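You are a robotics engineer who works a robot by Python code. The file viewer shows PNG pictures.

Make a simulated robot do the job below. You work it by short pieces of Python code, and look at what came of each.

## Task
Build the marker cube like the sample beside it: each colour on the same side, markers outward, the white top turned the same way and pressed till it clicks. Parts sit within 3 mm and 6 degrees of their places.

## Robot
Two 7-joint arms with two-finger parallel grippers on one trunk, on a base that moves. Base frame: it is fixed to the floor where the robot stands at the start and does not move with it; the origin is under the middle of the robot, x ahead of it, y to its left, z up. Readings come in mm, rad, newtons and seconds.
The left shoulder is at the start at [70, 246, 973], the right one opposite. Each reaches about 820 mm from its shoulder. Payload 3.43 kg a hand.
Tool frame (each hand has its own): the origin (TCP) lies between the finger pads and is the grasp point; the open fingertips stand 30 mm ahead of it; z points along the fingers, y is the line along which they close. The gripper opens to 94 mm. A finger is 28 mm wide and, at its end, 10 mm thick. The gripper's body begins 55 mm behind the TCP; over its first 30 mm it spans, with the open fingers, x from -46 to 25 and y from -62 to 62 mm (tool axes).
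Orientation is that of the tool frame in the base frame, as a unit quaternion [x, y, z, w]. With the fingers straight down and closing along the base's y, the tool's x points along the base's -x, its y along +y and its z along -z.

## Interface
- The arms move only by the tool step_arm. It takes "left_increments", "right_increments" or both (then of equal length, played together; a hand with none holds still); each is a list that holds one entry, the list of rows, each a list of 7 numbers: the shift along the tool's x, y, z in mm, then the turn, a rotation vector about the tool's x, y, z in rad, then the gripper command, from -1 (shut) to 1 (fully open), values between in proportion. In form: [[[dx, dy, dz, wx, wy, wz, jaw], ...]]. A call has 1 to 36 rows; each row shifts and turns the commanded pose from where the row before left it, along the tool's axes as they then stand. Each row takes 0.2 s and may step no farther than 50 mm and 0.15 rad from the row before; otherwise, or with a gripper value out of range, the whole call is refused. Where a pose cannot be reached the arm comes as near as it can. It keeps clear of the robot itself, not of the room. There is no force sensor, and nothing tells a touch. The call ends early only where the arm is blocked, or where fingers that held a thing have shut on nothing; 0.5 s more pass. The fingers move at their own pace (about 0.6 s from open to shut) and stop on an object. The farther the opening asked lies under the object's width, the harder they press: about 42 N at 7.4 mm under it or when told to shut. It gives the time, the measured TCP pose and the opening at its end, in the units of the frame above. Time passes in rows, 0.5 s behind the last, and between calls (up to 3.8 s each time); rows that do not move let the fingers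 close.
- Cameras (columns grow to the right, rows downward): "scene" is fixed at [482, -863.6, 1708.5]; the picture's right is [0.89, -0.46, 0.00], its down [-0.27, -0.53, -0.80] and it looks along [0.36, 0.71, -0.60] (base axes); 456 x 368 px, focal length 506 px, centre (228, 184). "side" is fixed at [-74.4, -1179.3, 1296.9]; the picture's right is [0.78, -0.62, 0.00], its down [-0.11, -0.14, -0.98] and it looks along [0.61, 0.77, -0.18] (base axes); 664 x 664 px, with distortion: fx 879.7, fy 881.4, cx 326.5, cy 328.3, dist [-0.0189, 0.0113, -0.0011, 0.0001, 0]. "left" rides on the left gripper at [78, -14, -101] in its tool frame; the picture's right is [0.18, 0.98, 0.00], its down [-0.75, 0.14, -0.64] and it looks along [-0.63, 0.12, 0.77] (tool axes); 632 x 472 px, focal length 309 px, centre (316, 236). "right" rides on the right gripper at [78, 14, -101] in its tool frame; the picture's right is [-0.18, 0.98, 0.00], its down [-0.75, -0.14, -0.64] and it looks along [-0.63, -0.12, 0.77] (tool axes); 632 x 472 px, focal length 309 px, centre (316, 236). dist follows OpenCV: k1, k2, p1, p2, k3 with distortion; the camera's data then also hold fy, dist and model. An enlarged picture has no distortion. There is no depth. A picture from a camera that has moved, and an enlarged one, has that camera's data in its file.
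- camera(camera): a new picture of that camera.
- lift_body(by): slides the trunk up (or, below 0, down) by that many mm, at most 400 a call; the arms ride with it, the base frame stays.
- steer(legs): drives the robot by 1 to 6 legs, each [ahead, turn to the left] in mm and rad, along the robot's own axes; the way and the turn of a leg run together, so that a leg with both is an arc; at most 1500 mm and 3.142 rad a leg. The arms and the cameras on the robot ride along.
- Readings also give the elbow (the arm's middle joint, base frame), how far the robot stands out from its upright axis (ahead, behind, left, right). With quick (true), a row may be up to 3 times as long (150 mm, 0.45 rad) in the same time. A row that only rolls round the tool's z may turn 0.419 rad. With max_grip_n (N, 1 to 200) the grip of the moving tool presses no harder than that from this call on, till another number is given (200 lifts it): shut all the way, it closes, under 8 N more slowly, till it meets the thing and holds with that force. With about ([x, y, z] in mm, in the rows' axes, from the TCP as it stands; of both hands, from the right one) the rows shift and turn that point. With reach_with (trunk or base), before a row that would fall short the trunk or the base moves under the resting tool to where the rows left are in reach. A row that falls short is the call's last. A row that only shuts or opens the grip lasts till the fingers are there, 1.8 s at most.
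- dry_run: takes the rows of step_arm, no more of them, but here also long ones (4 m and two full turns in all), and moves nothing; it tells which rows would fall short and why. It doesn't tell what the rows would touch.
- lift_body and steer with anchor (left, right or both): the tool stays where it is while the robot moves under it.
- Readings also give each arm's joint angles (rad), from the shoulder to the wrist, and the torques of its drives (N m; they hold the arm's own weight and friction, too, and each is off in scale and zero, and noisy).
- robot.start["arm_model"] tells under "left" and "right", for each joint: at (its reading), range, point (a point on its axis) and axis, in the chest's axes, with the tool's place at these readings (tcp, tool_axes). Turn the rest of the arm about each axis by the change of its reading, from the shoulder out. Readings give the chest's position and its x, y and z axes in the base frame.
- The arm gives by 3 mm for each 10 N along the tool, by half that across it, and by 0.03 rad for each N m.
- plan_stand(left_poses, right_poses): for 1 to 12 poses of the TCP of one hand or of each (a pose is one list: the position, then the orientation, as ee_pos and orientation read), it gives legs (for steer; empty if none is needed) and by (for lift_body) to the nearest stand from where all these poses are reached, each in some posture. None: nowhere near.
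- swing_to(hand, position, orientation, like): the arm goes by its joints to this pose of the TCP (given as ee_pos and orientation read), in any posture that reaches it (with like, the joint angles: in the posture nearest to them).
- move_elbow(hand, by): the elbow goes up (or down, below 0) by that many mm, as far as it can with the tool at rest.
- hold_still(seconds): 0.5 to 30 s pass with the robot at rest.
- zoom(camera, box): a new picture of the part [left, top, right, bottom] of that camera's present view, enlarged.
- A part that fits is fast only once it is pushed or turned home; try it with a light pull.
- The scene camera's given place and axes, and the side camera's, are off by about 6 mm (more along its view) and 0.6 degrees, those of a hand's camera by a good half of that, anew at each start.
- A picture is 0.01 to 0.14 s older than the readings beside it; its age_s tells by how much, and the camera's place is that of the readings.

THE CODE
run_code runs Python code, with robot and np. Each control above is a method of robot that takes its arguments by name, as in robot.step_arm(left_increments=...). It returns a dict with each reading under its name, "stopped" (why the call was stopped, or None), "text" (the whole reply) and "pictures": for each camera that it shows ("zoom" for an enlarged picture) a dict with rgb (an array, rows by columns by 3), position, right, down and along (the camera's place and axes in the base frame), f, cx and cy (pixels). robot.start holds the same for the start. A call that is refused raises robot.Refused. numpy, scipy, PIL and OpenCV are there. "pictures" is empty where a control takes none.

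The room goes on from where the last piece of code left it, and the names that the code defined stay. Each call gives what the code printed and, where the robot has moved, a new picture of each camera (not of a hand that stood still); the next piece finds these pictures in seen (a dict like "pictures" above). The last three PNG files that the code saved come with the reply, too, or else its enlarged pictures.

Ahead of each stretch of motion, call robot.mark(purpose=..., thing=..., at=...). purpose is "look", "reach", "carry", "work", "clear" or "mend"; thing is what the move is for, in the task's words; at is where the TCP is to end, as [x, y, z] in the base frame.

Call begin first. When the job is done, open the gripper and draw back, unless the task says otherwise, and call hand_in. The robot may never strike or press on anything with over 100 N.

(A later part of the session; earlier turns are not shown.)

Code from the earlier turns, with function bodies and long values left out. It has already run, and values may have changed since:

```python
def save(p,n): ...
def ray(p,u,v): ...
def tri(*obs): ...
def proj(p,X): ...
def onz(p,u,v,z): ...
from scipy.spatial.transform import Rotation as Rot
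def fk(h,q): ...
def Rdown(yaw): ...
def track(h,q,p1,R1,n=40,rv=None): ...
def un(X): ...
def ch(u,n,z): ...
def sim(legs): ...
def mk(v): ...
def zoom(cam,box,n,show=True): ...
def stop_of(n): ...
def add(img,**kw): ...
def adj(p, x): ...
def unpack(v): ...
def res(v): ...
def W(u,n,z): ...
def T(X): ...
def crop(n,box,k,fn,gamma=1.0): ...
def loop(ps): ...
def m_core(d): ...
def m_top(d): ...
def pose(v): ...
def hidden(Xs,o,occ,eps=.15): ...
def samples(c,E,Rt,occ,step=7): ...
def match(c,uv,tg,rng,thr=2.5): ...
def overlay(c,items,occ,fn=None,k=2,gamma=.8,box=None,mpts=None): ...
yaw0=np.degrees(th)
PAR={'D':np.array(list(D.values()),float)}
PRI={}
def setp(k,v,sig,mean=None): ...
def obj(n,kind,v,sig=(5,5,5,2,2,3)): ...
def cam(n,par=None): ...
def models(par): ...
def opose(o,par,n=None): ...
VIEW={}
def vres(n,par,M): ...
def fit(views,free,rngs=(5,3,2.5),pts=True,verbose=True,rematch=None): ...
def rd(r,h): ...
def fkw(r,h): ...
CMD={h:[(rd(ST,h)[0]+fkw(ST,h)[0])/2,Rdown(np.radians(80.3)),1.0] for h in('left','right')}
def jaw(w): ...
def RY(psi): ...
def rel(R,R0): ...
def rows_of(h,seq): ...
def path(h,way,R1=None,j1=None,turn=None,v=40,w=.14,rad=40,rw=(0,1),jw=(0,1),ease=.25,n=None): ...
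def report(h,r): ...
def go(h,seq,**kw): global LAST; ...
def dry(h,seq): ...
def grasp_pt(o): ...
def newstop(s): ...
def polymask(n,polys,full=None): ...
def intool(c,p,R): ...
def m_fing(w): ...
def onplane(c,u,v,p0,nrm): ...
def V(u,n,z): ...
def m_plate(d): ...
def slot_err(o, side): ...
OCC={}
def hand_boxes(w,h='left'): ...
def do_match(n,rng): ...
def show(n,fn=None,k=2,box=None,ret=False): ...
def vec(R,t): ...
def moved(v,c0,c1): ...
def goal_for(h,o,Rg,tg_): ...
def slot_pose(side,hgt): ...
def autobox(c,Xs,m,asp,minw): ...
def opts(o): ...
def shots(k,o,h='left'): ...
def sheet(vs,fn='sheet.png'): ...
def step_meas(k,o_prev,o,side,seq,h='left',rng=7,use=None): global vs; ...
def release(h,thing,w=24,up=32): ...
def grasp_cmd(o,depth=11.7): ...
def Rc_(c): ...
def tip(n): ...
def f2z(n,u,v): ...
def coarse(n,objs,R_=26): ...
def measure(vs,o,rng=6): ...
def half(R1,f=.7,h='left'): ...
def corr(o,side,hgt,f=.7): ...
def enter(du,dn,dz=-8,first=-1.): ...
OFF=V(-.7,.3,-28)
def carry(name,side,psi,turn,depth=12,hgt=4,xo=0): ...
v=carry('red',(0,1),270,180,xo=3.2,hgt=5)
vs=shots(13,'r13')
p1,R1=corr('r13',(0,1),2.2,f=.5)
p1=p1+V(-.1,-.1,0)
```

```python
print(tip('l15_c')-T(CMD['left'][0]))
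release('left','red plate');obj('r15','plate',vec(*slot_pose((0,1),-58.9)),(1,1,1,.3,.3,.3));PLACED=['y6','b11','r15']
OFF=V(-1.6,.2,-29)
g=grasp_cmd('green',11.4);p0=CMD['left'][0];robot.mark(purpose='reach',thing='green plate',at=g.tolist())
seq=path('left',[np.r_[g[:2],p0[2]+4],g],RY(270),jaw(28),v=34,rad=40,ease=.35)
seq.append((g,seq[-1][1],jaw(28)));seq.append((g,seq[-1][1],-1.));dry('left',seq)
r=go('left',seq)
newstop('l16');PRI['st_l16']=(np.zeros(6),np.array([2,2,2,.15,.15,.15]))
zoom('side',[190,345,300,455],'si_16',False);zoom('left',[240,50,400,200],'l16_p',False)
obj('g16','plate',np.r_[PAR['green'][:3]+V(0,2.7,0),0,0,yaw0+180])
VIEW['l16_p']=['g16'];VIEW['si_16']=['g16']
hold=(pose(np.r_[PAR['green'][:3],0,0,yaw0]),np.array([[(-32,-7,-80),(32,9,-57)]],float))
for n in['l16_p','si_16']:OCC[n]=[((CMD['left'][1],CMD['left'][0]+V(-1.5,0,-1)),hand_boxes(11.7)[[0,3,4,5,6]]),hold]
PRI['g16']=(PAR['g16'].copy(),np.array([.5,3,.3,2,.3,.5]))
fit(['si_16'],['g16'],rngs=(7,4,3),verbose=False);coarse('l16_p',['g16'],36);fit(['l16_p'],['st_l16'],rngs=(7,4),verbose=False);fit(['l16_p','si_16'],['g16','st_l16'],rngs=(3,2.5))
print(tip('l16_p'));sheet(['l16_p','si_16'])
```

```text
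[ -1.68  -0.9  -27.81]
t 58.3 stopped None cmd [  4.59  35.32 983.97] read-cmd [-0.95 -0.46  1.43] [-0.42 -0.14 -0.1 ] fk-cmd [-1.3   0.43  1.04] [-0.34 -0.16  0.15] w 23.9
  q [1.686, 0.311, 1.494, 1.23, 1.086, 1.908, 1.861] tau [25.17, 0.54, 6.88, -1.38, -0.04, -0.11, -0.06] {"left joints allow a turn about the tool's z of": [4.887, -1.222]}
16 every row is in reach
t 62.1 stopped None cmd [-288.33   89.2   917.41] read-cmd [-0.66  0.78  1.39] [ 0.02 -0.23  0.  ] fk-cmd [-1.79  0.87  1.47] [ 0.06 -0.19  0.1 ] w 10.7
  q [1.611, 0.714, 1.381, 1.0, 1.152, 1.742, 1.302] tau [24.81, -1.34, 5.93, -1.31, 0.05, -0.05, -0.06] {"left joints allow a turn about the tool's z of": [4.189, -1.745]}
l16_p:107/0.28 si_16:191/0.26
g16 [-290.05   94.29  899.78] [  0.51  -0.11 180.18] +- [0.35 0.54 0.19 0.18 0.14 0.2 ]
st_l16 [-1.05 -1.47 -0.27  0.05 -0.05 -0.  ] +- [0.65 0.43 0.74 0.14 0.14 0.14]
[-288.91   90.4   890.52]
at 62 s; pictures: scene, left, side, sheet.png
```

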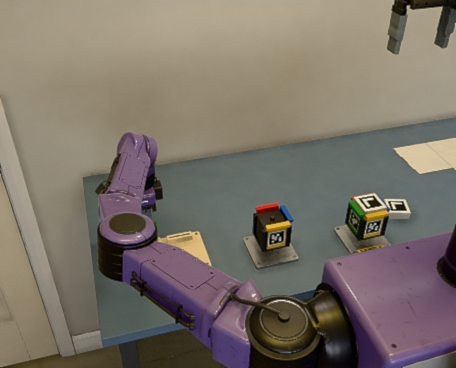

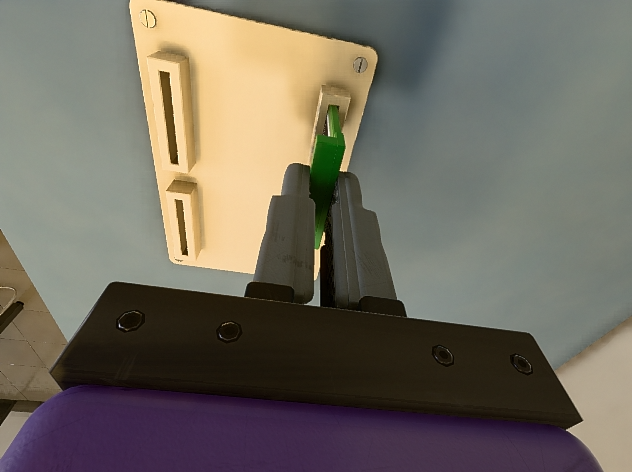

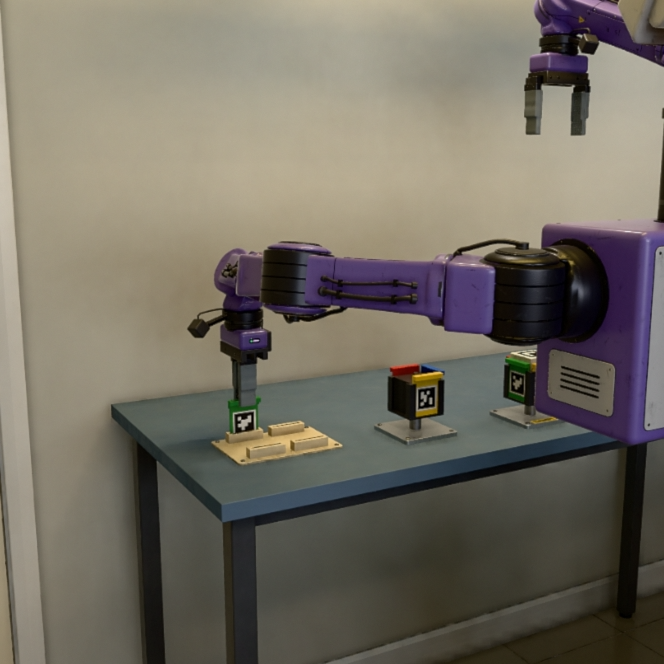

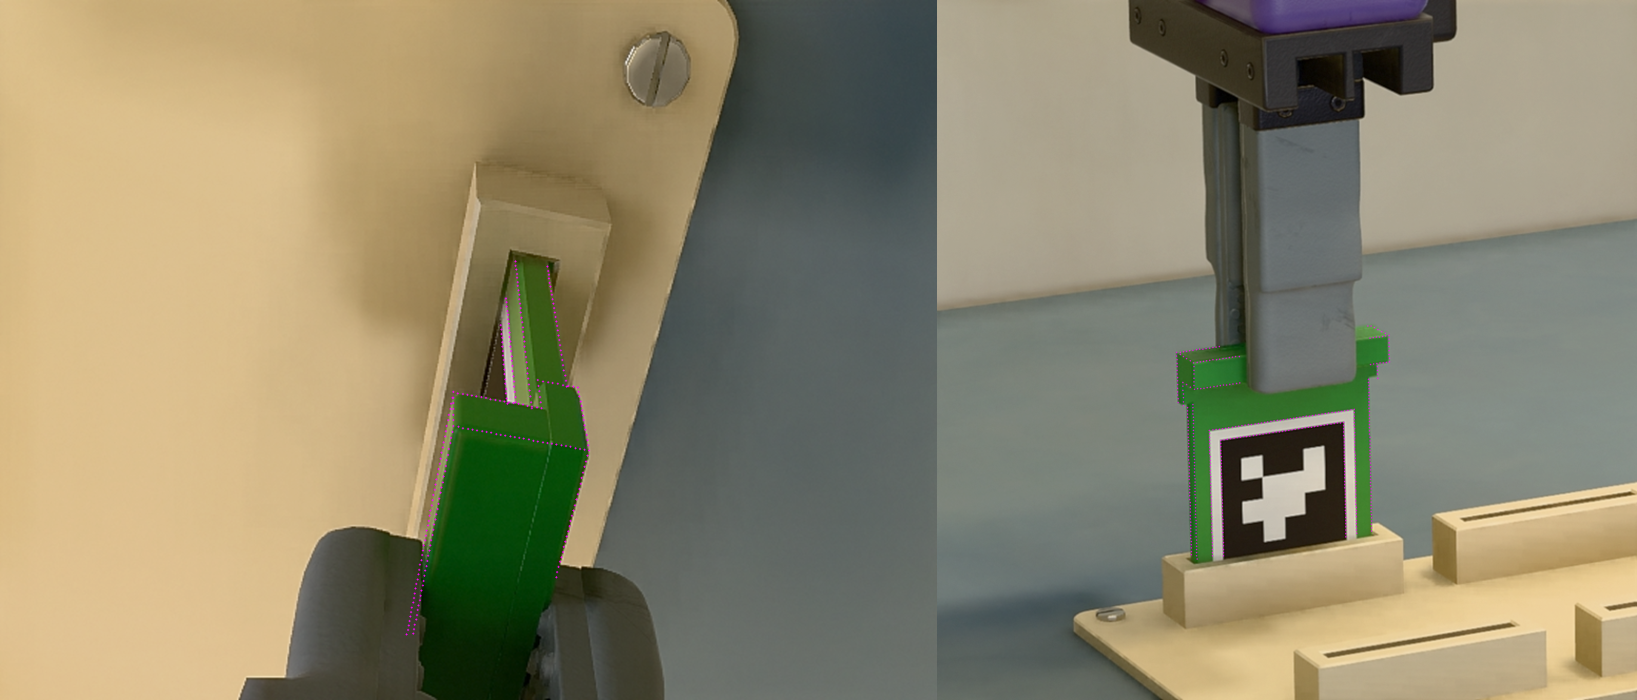

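```python
OFF=V(-1.2,-.3,-28.2)
v=carry('green',(-1,0),180,-90,depth=9.4,xo=1.1,hgt=5)
obj('g17','plate',v,(3,3,3,.7,.7,.7));vs=shots(17,'g17');measure(vs,'g17');slot_err('g17',(-1,0));sheet(vs)
```

```text
16 every row is in reach
t 66.2 stopped None cmd [ -34.43   -1.8  1018.48] read-cmd [ 0.34  0.51 -2.28] [-0.01  0.16 -0.06] fk-cmd [ 1.1   1.57 -3.06] [-0.07  0.07 -0.11] w 10.7
  q [1.841, 0.485, 1.389, 1.485, 1.218, 1.869, 0.367] tau [22.83, -0.33, 7.69, -2.05, -0.17, -0.15, -0.03] {"left joints allow a turn about the tool's z of": [3.316, -3.316]}
l17_c:652/0.42 r17_c:716/0.29 si_17:806/0.25 sc_17:463/0.25
st_l17 [-0.95 -0.42 -0.28  0.05 -0.04 -0.04] +- [0.2  0.22 0.16 0.05 0.05 0.05]
st_r17 [1.07 0.16 1.82 0.19 0.09 0.04] +- [0.55 0.42 0.43 0.04 0.05 0.05]
g17 [ -30.91   -0.66 1000.03] [ 0.15  0.25 89.58] +- [0.1  0.14 0.09 0.1  0.17 0.1 ]
r15 [ -0.58  30.63 935.67] [ 0.12 -0.05 -0.14] +- [0.07 0.06 0.1  0.07 0.14 0.09]
bottom err [0.53 0.01 5.35] top err [ 0.72  0.33 78.55] rot err [-0.25  0.15 -0.43]
at 66 s; pictures: scene, left, side, sheet.png
```

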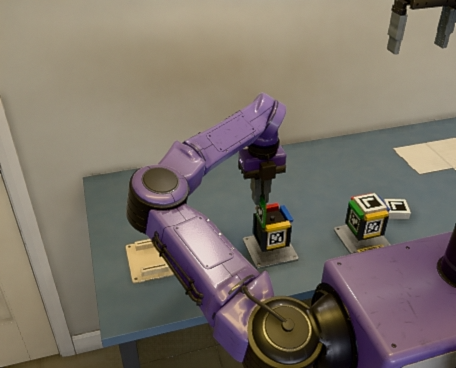

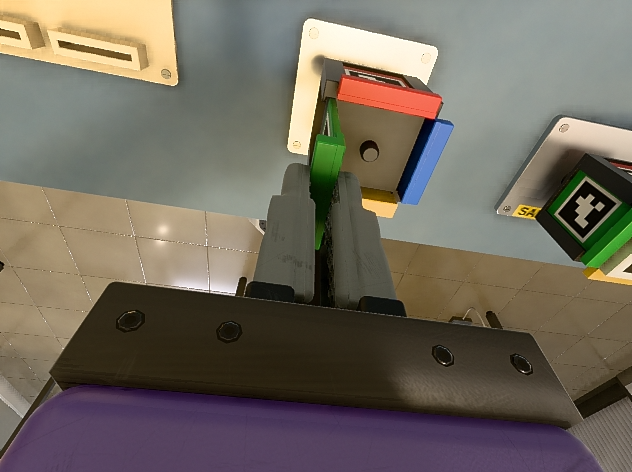

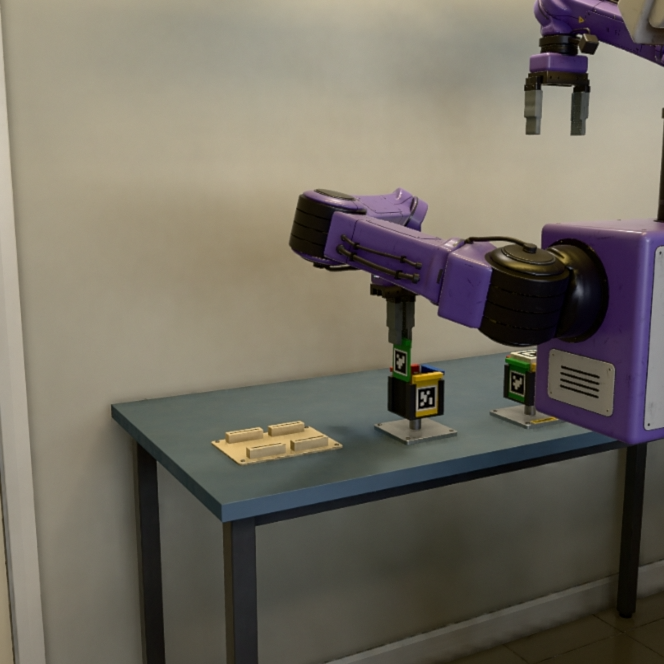

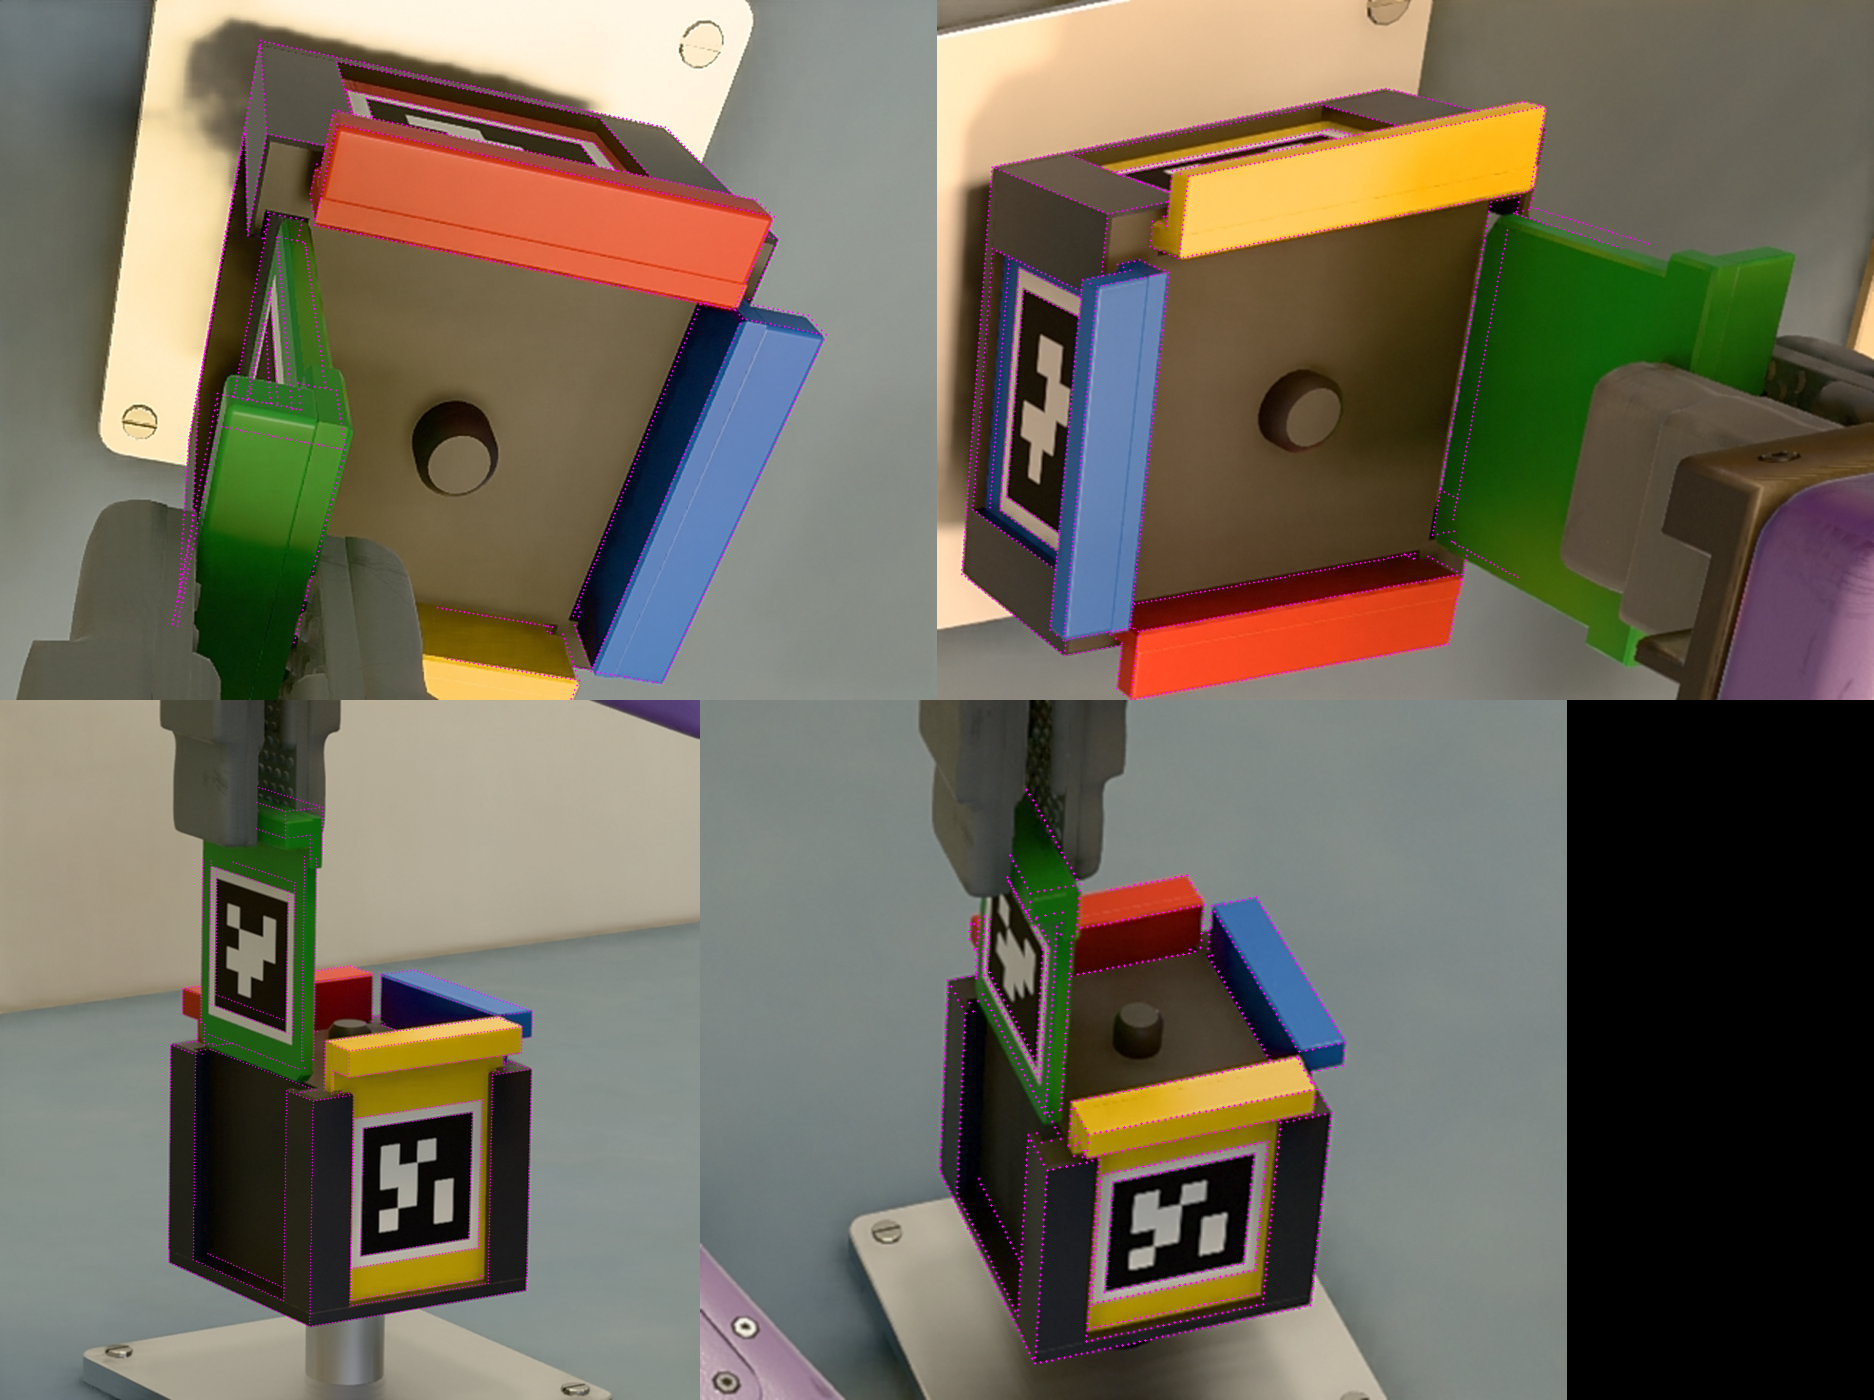

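```python
obj('g17','plate',v+np.r_[V(.7,1.3,-2.7),0,0,0],(3,3,3,.7,.7,.7))
fit(vs,['g17'],rngs=(5,4),verbose=False);fit(vs,['st_l17','st_r17','g17'],rngs=(3,2.5));slot_err('g17',(-1,0));print(tip('l17_c'));sheet(vs)
```

```text
l17_c:703/0.45 r17_c:735/0.35 si_17:850/0.25 sc_17:465/0.25
st_l17 [-0.73 -0.38 -0.22  0.06 -0.09 -0.06] +- [0.16 0.13 0.13 0.03 0.04 0.05]
st_r17 [1.05 0.11 1.71 0.18 0.09 0.04] +- [0.52 0.41 0.39 0.04 0.05 0.04]
g17 [-30.39   0.2  996.68] [ 0.03  0.01 89.67] +- [0.07 0.07 0.07 0.08 0.09 0.09]
bottom err [1.21 1.19 1.99] top err [ 1.25  1.2  75.19] rot err [-0.01  0.03 -0.34]
[-33.83  -0.87 987.5 ]
at 66 s; pictures: sheet.png
```

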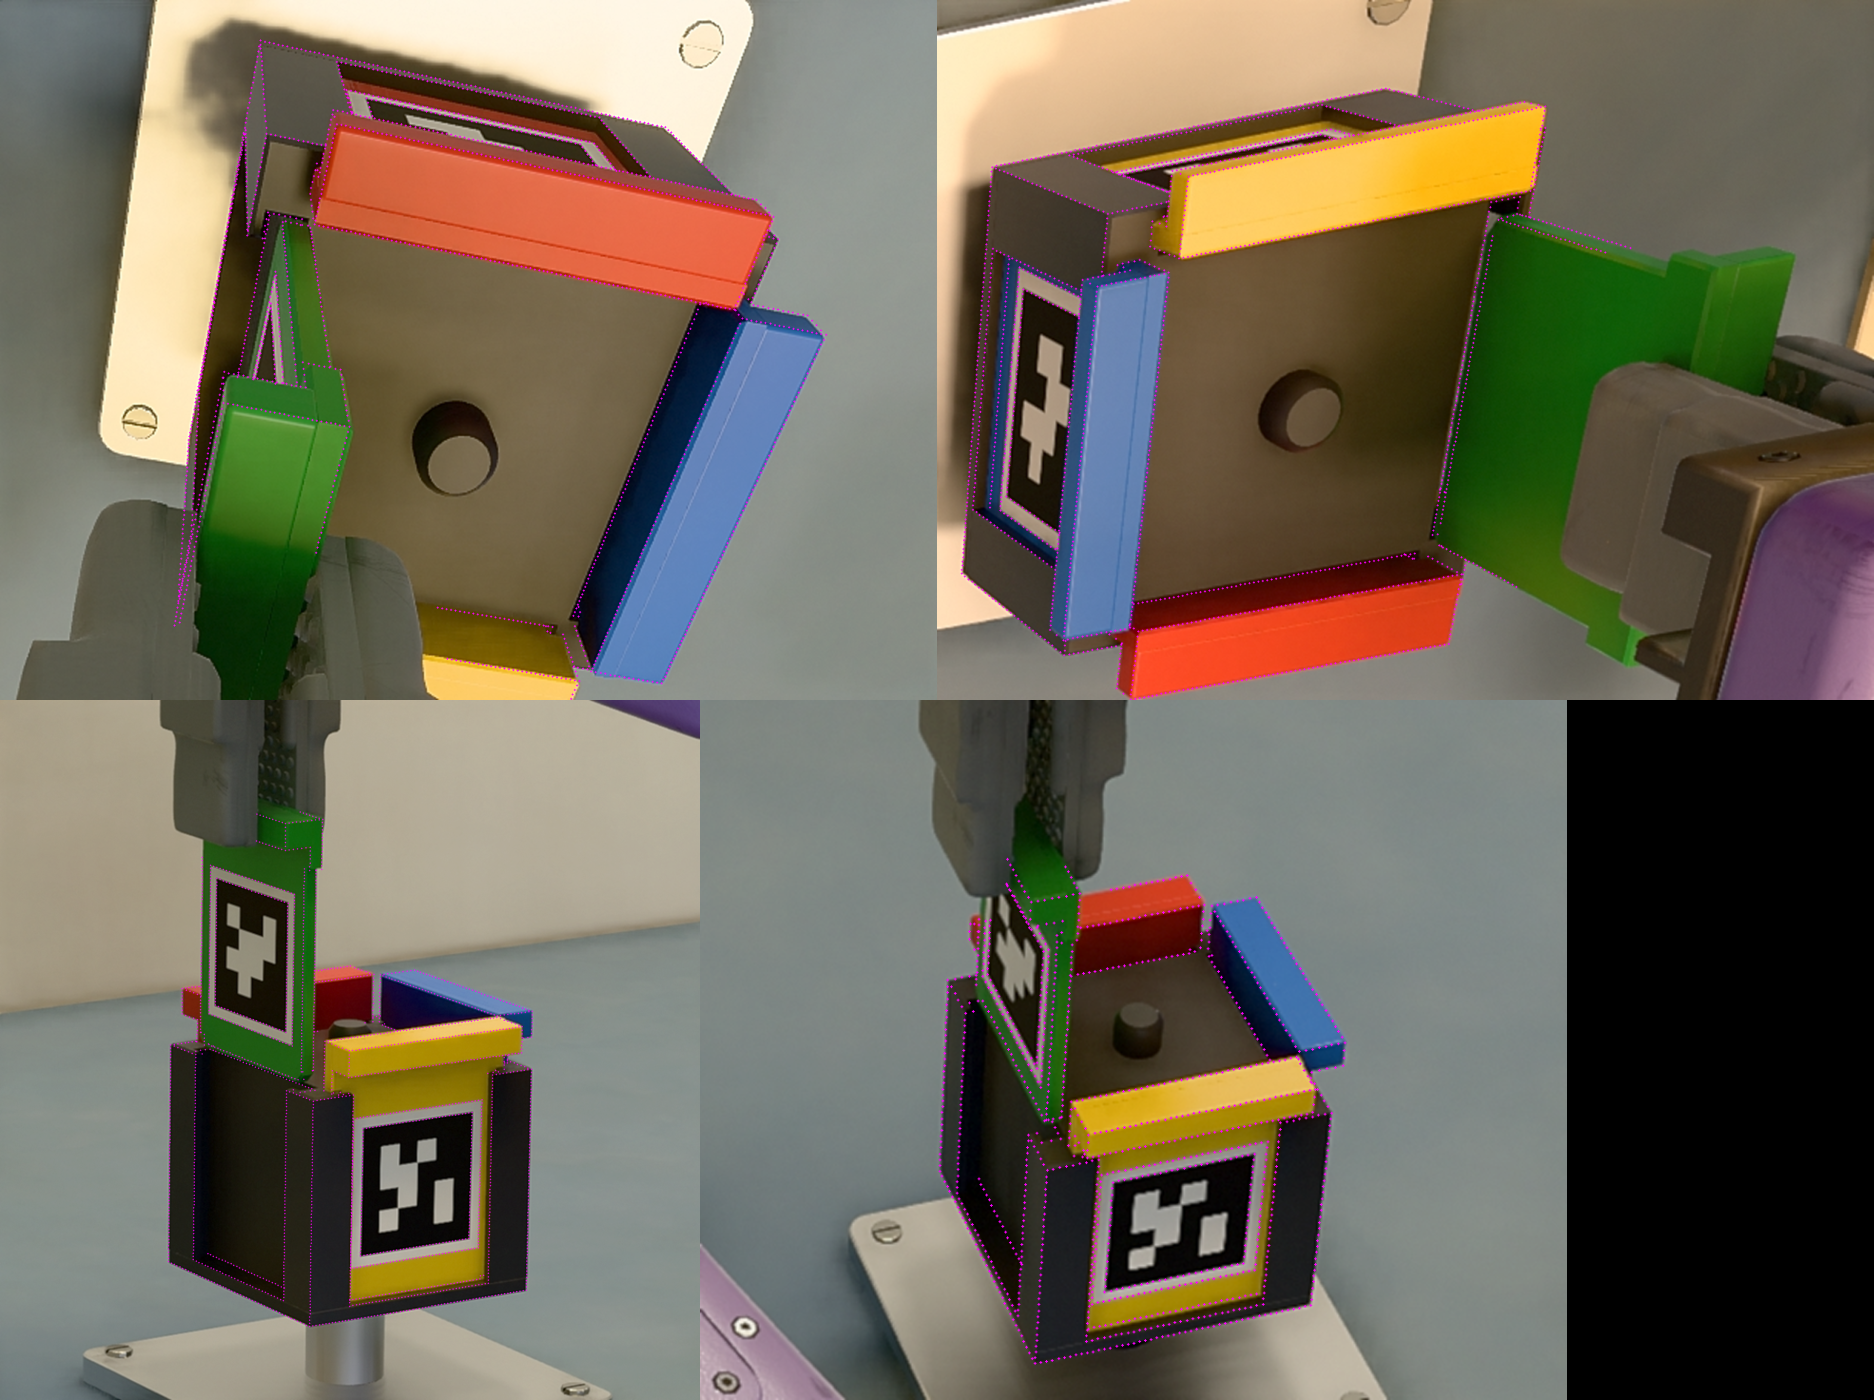

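```python
def inhand(n,o):c=cam(n);R,t=pose(PAR[o]);return Rc_(c).T@R,Rc_(c).T@(t-c['position'])
def step_meas(k,n_prev,o_prev,o,side,seq,h='left'):
    global vs
    c0=list(CMD[h]);Rh,t_h=inhand(n_prev,o_prev);go(h,seq)
    obj(o,'plate',moved(PAR[o_prev],c0,CMD[h]),(3,3,3,.7,.7,.7));vs=shots(k,o);measure(vs,o)
    c=cam(vs[0]);obj(o,'plate',vec(Rc_(c)@Rh,c['position']+Rc_(c)@t_h),(3,3,3,.7,.7,.7));print('if unslipped:');slot_err(o,side)
    fit(vs,[o],rngs=(4,3,2.5));e=slot_err(o,side);sheet(vs);return e
p,R,_=CMD['left'];R1=Rot.from_euler('z',.25,degrees=True).as_matrix()@R
e=step_meas(18,'l17_c','g17','g18',(-1,0),[(p+V(-1.0,-.9,z),R1,-1.) for z in(-.7,-2.5,-5.2,-8)])
```

```text
t 67.3 stopped None cmd [ -35.43   -2.7  1010.48] read-cmd [ 0.09 -0.65 -1.18] [ 0.18 -0.15 -0.15] fk-cmd [-0.16  0.36 -1.38] [ 0.17 -0.13 -0.2 ] w 10.7
  q [1.829, 0.503, 1.391, 1.51, 1.211, 1.852, 0.386] tau [22.32, -0.21, 7.03, -2.37, 0.21, 0.37, -0.09] {"left joints allow a turn about the tool's z of": [3.316, -3.316]}
l18_c:685/0.28 r18_c:771/0.48 si_18:832/0.25 sc_18:500/0.25
st_l18 [-2.02 -1.76  0.21 -0.04 -0.14 -0.07] +- [0.18 0.17 0.14 0.05 0.05 0.05]
st_r18 [0.33 0.88 0.23 0.17 0.1  0.05] +- [0.52 0.43 0.4  0.04 0.05 0.04]
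g18 [-31.91  -1.54 990.51] [ 0.15 -0.09 89.9 ] +- [0.08 0.08 0.06 0.07 0.1  0.09]
r15 [ -0.64  30.81 935.77] [ 0.01  0.01 -0.09] +- [0.06 0.05 0.1  0.06 0.15 0.09]
if unslipped:
bottom err [-0.4  -0.28 -4.14] top err [-0.62 -0.53 69.06] rot err [ 0.2  -0.17 -0.07]
l18_c:686/0.25 r18_c:772/0.50 si_18:833/0.25 sc_18:496/0.25
g18 [-32.15  -1.54 990.55] [-0.11 -0.09 89.99] +- [0.05 0.05 0.06 0.06 0.07 0.07]
bottom err [-0.38 -0.43 -4.14] top err [-0.52 -0.54 69.06] rot err [ 0.09 -0.11 -0.03]
at 67 s; pictures: scene, left, side, sheet.png
```

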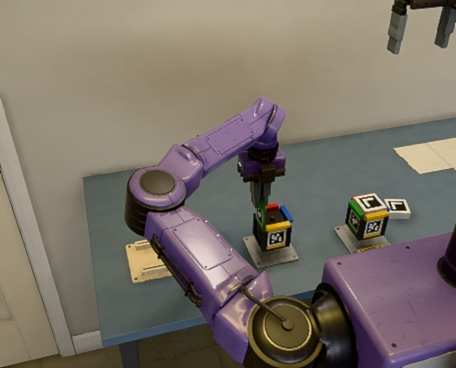

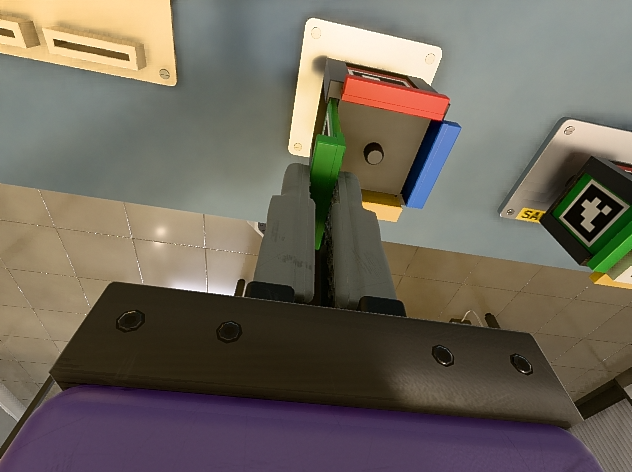

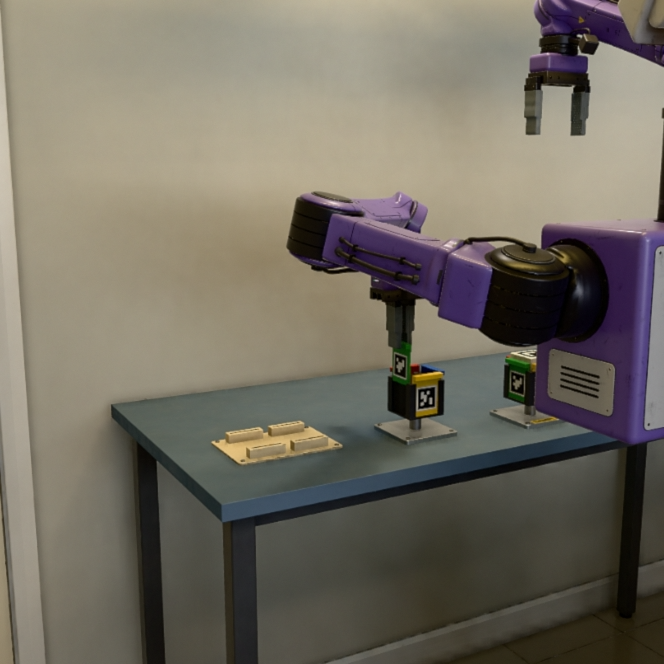

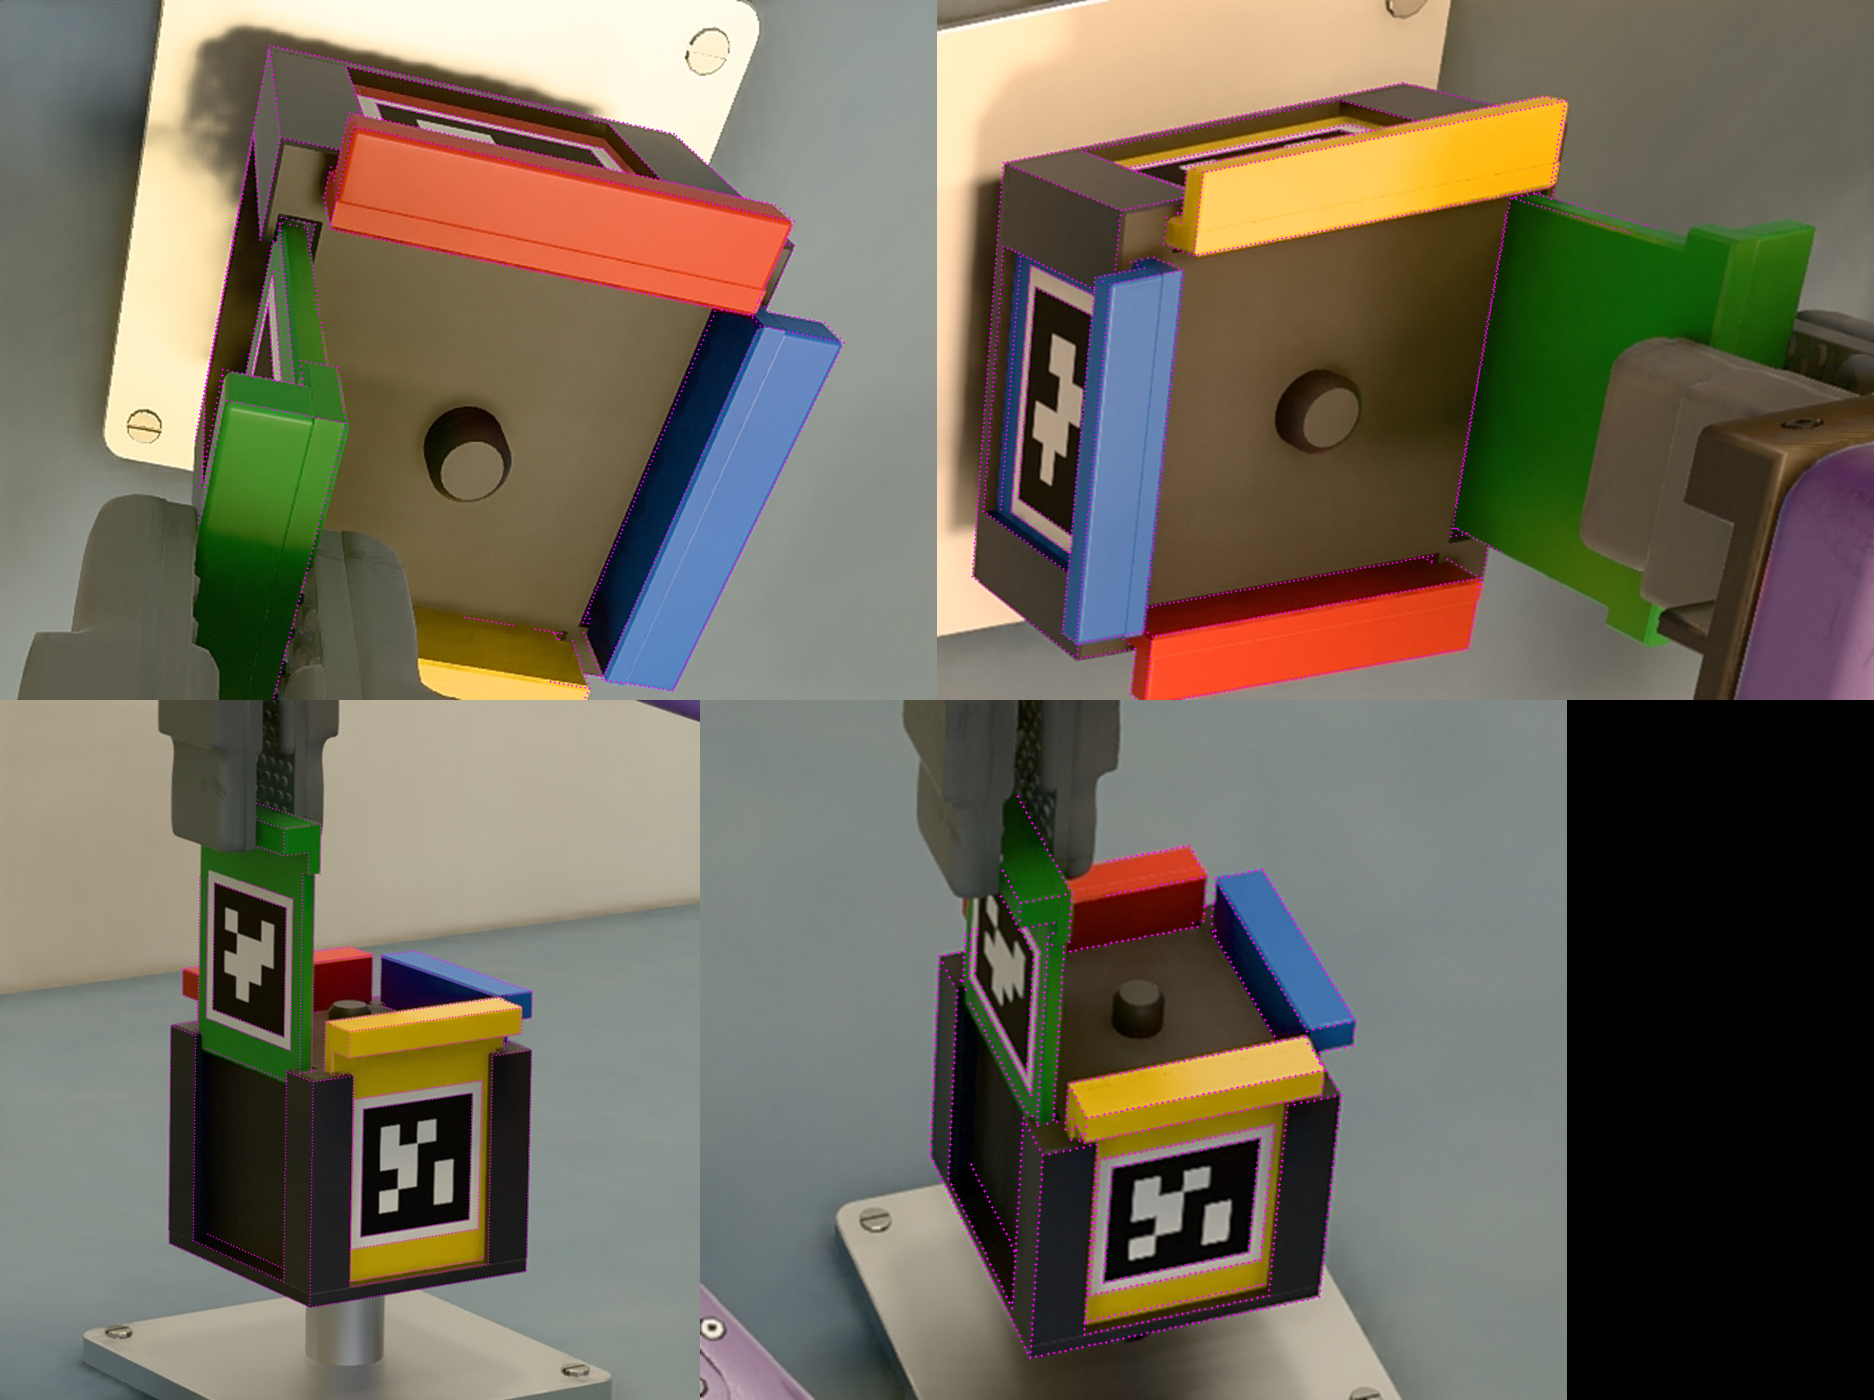

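```python
e=step_meas(19,'l18_c','g18','g19',(-1,0),path('left',[CMD['left'][0]+V(.5,.5,-55.4)],v=11))
```

```text
t 69.2 stopped None cmd [-34.93  -2.2  955.08] read-cmd [-0.62  0.03  0.02] [-0.06 -0.25 -0.22] fk-cmd [ 0.68 -1.22 -2.23] [-0.06 -0.17 -0.21] w 10.7
  q [1.731, 0.506, 1.368, 1.522, 1.182, 1.747, 0.445] tau [21.34, 0.68, 6.4, -1.54, -0.13, 0.37, -0.03] {"left joints allow a turn about the tool's z of": [3.491, -3.491]}
l19_c:624/0.32 r19_c:613/0.28 si_19:690/0.25 sc_19:445/0.25
st_l19 [-2.34 -0.61  0.48  0.03 -0.11 -0.17] +- [0.2  0.18 0.12 0.06 0.07 0.05]
st_r19 [ 0.07  1.08  1.1   0.16 -0.06  0.07] +- [0.57 0.43 0.49 0.04 0.05 0.05]
g19 [-32.    -1.35 936.11] [ 0.14  0.04 89.99] +- [0.07 0.08 0.07 0.11 0.16 0.12]
r15 [ -0.6   30.75 935.64] [ 0.03 -0.1  -0.18] +- [0.07 0.06 0.13 0.07 0.13 0.1 ]
if unslipped:
bottom err [ -0.49  -0.47 -58.44] top err [-0.72 -0.34 14.76] rot err [-0.1  -0.18 -0.05]
l19_c:624/0.30 r19_c:614/0.25 si_19:690/0.25 sc_19:448/0.25
g19 [-32.02  -1.35 936.11] [ 0.14  0.04 89.96] +- [0.05 0.06 0.07 0.1  0.16 0.12]
bottom err [ -0.56  -0.41 -58.57] top err [-0.39 -0.36 14.63] rot err [-0.04  0.14 -0.05]
at 69 s; pictures: scene, left, side, sheet.png
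```

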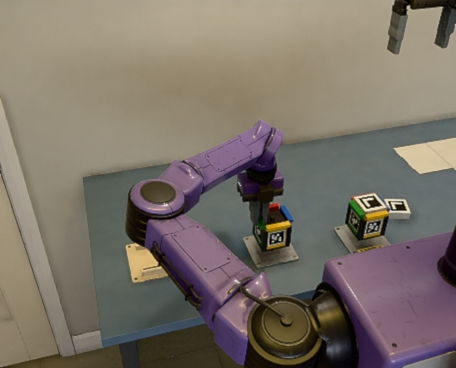

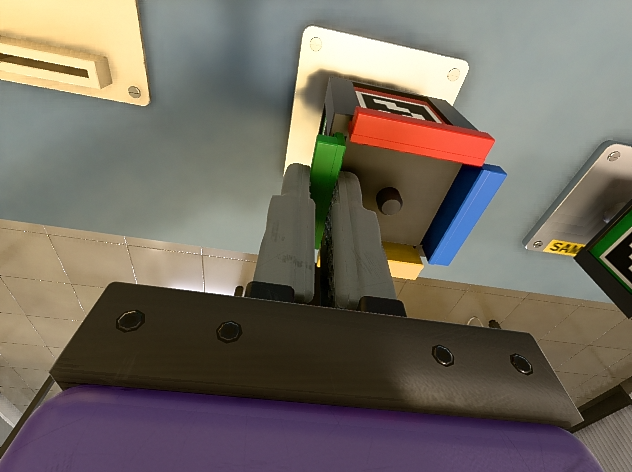

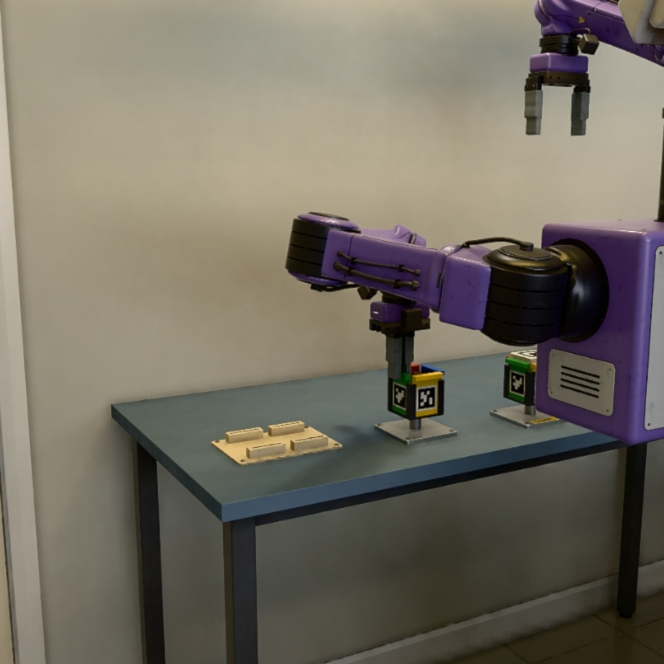

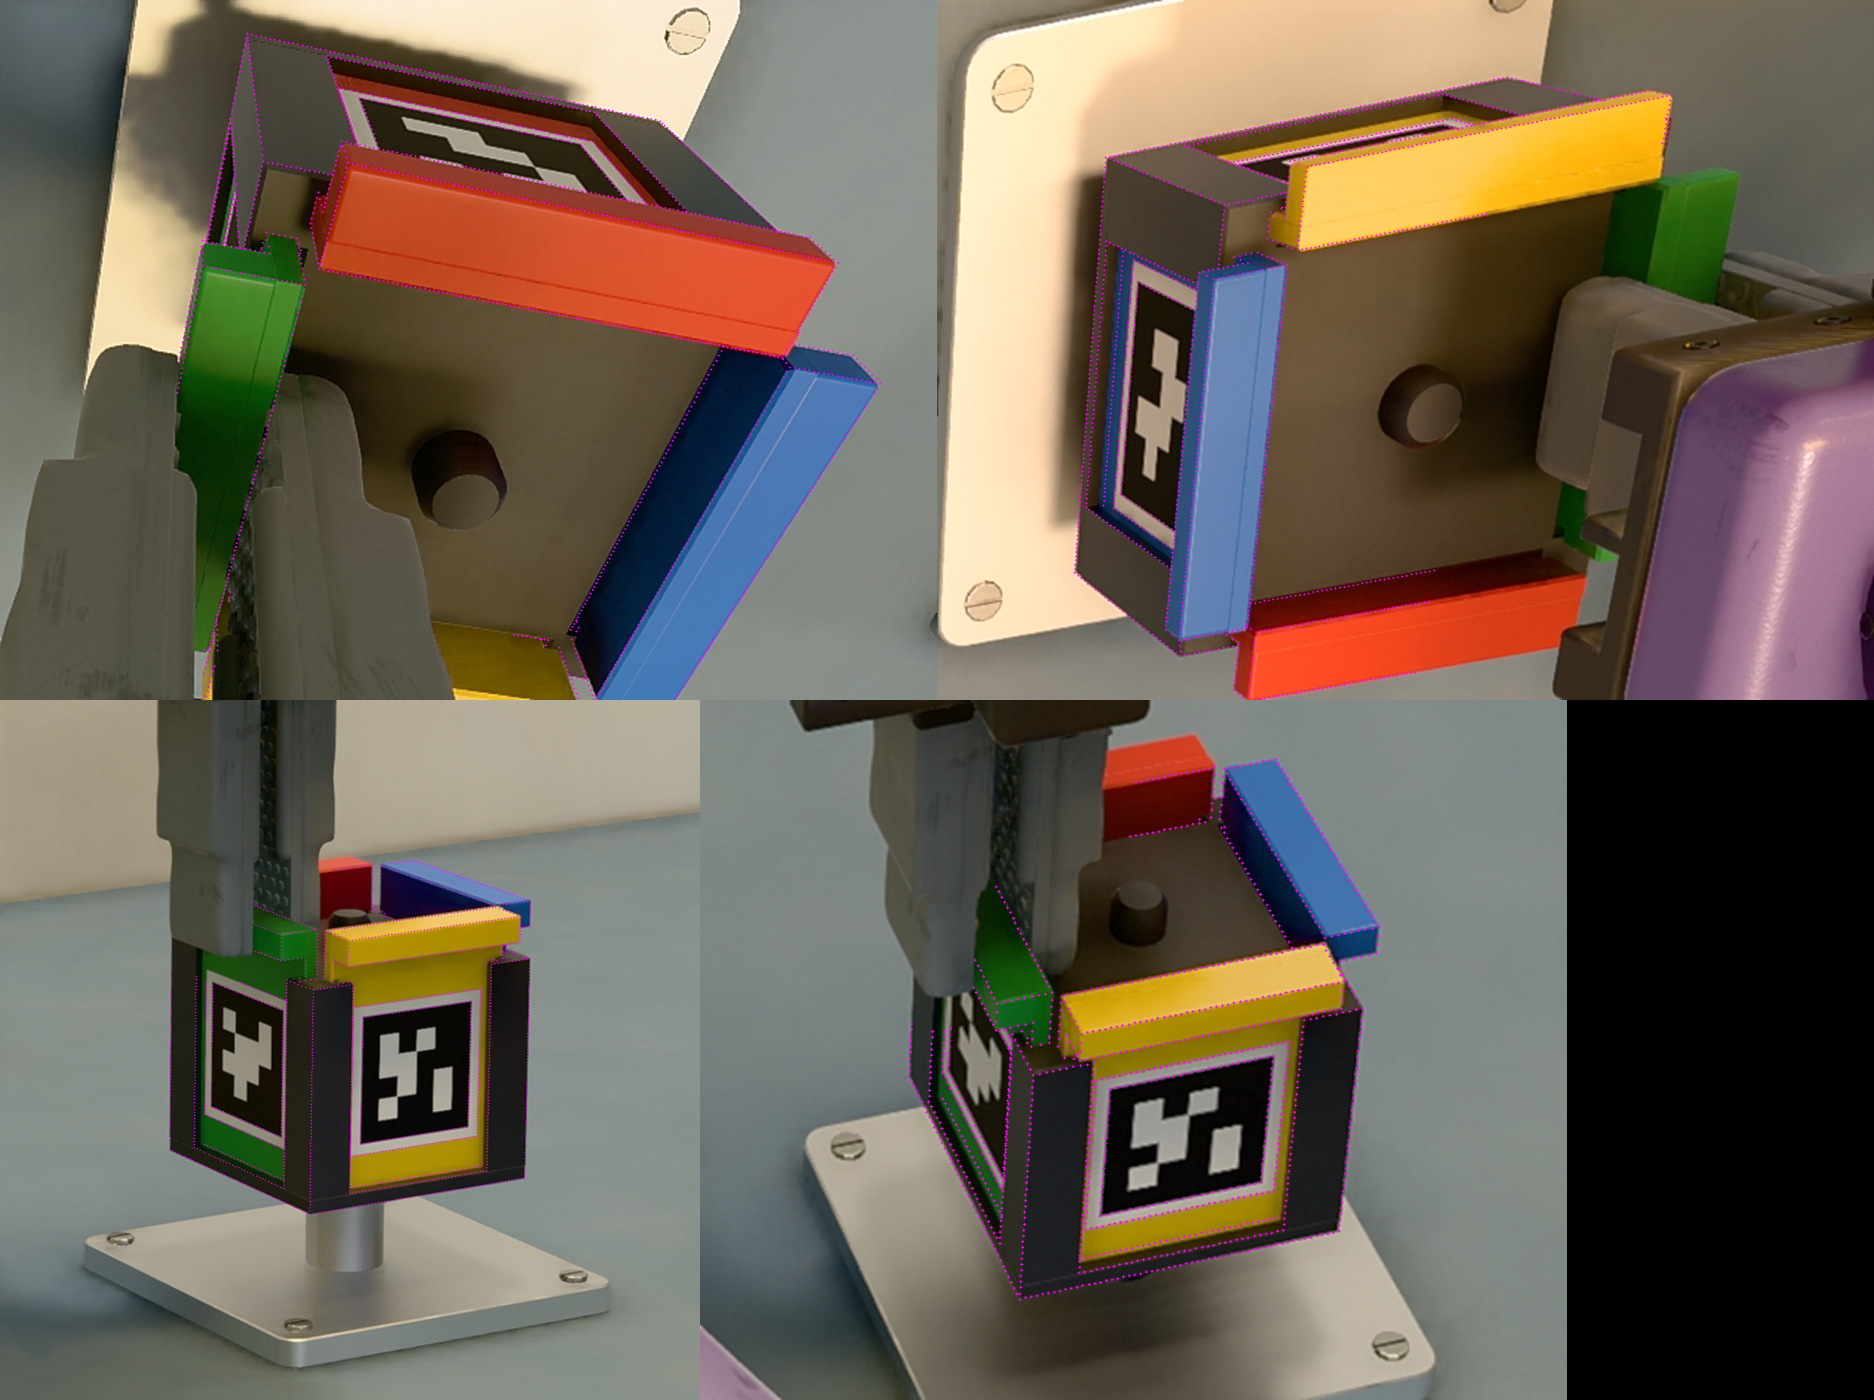

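```python
p,R,_=CMD['left'];park=W(-235,0,1130)
robot.mark(purpose='clear',thing='green plate',at=park.tolist())
CMD['left'][2]=jaw(24)
seq=[(p,R,jaw(24))]+path('left',[p+[0,0,85],park],RY(180),1.0,v=36,rad=45,jw=(.3,.9),ease=.35)
go('left',seq)
obj('g19','plate',vec(*slot_pose((-1,0),-58.9)),(1,1,1,.3,.3,.3));PLACED=['y6','b11','r15','g19']
tt=T(PAR['top']);psi=PAR['top'][5]-yaw0;print(tt,psi,T(CMD['right'][0]))
g=W(tt[0],tt[1],tt[2]-7+28.5)
dry('right',[(g+[0,0,35],RY(psi),1),(g,RY(psi),1),(g+[0,0,150],RY(psi),1),(W(0,0,1020),RY(0),1),(W(0,0,955),RY(0),1)])
```

```text
t 72.3 stopped None cmd [-235.   -0. 1130.] read-cmd [1.52 1.3  0.9 ] [ 0.   -0.   -0.06] fk-cmd [ 0.42 -0.47 -0.85] [ 0.03 -0.03 -0.2 ] w 94.0
  q [2.168, 0.846, 1.225, 1.435, 1.187, 2.157, -0.213] tau [21.27, -4.86, 6.84, -3.74, -0.17, -0.02, -0.06] {"left joints allow a turn about the tool's z of": [2.793, -3.665]}
[381.33  40.89 844.1 ] -18.13051243114535 [ 246.86  -60.75 1371.2 ]
5 every row is in reach
at 72 s; pictures: scene, left, side
```

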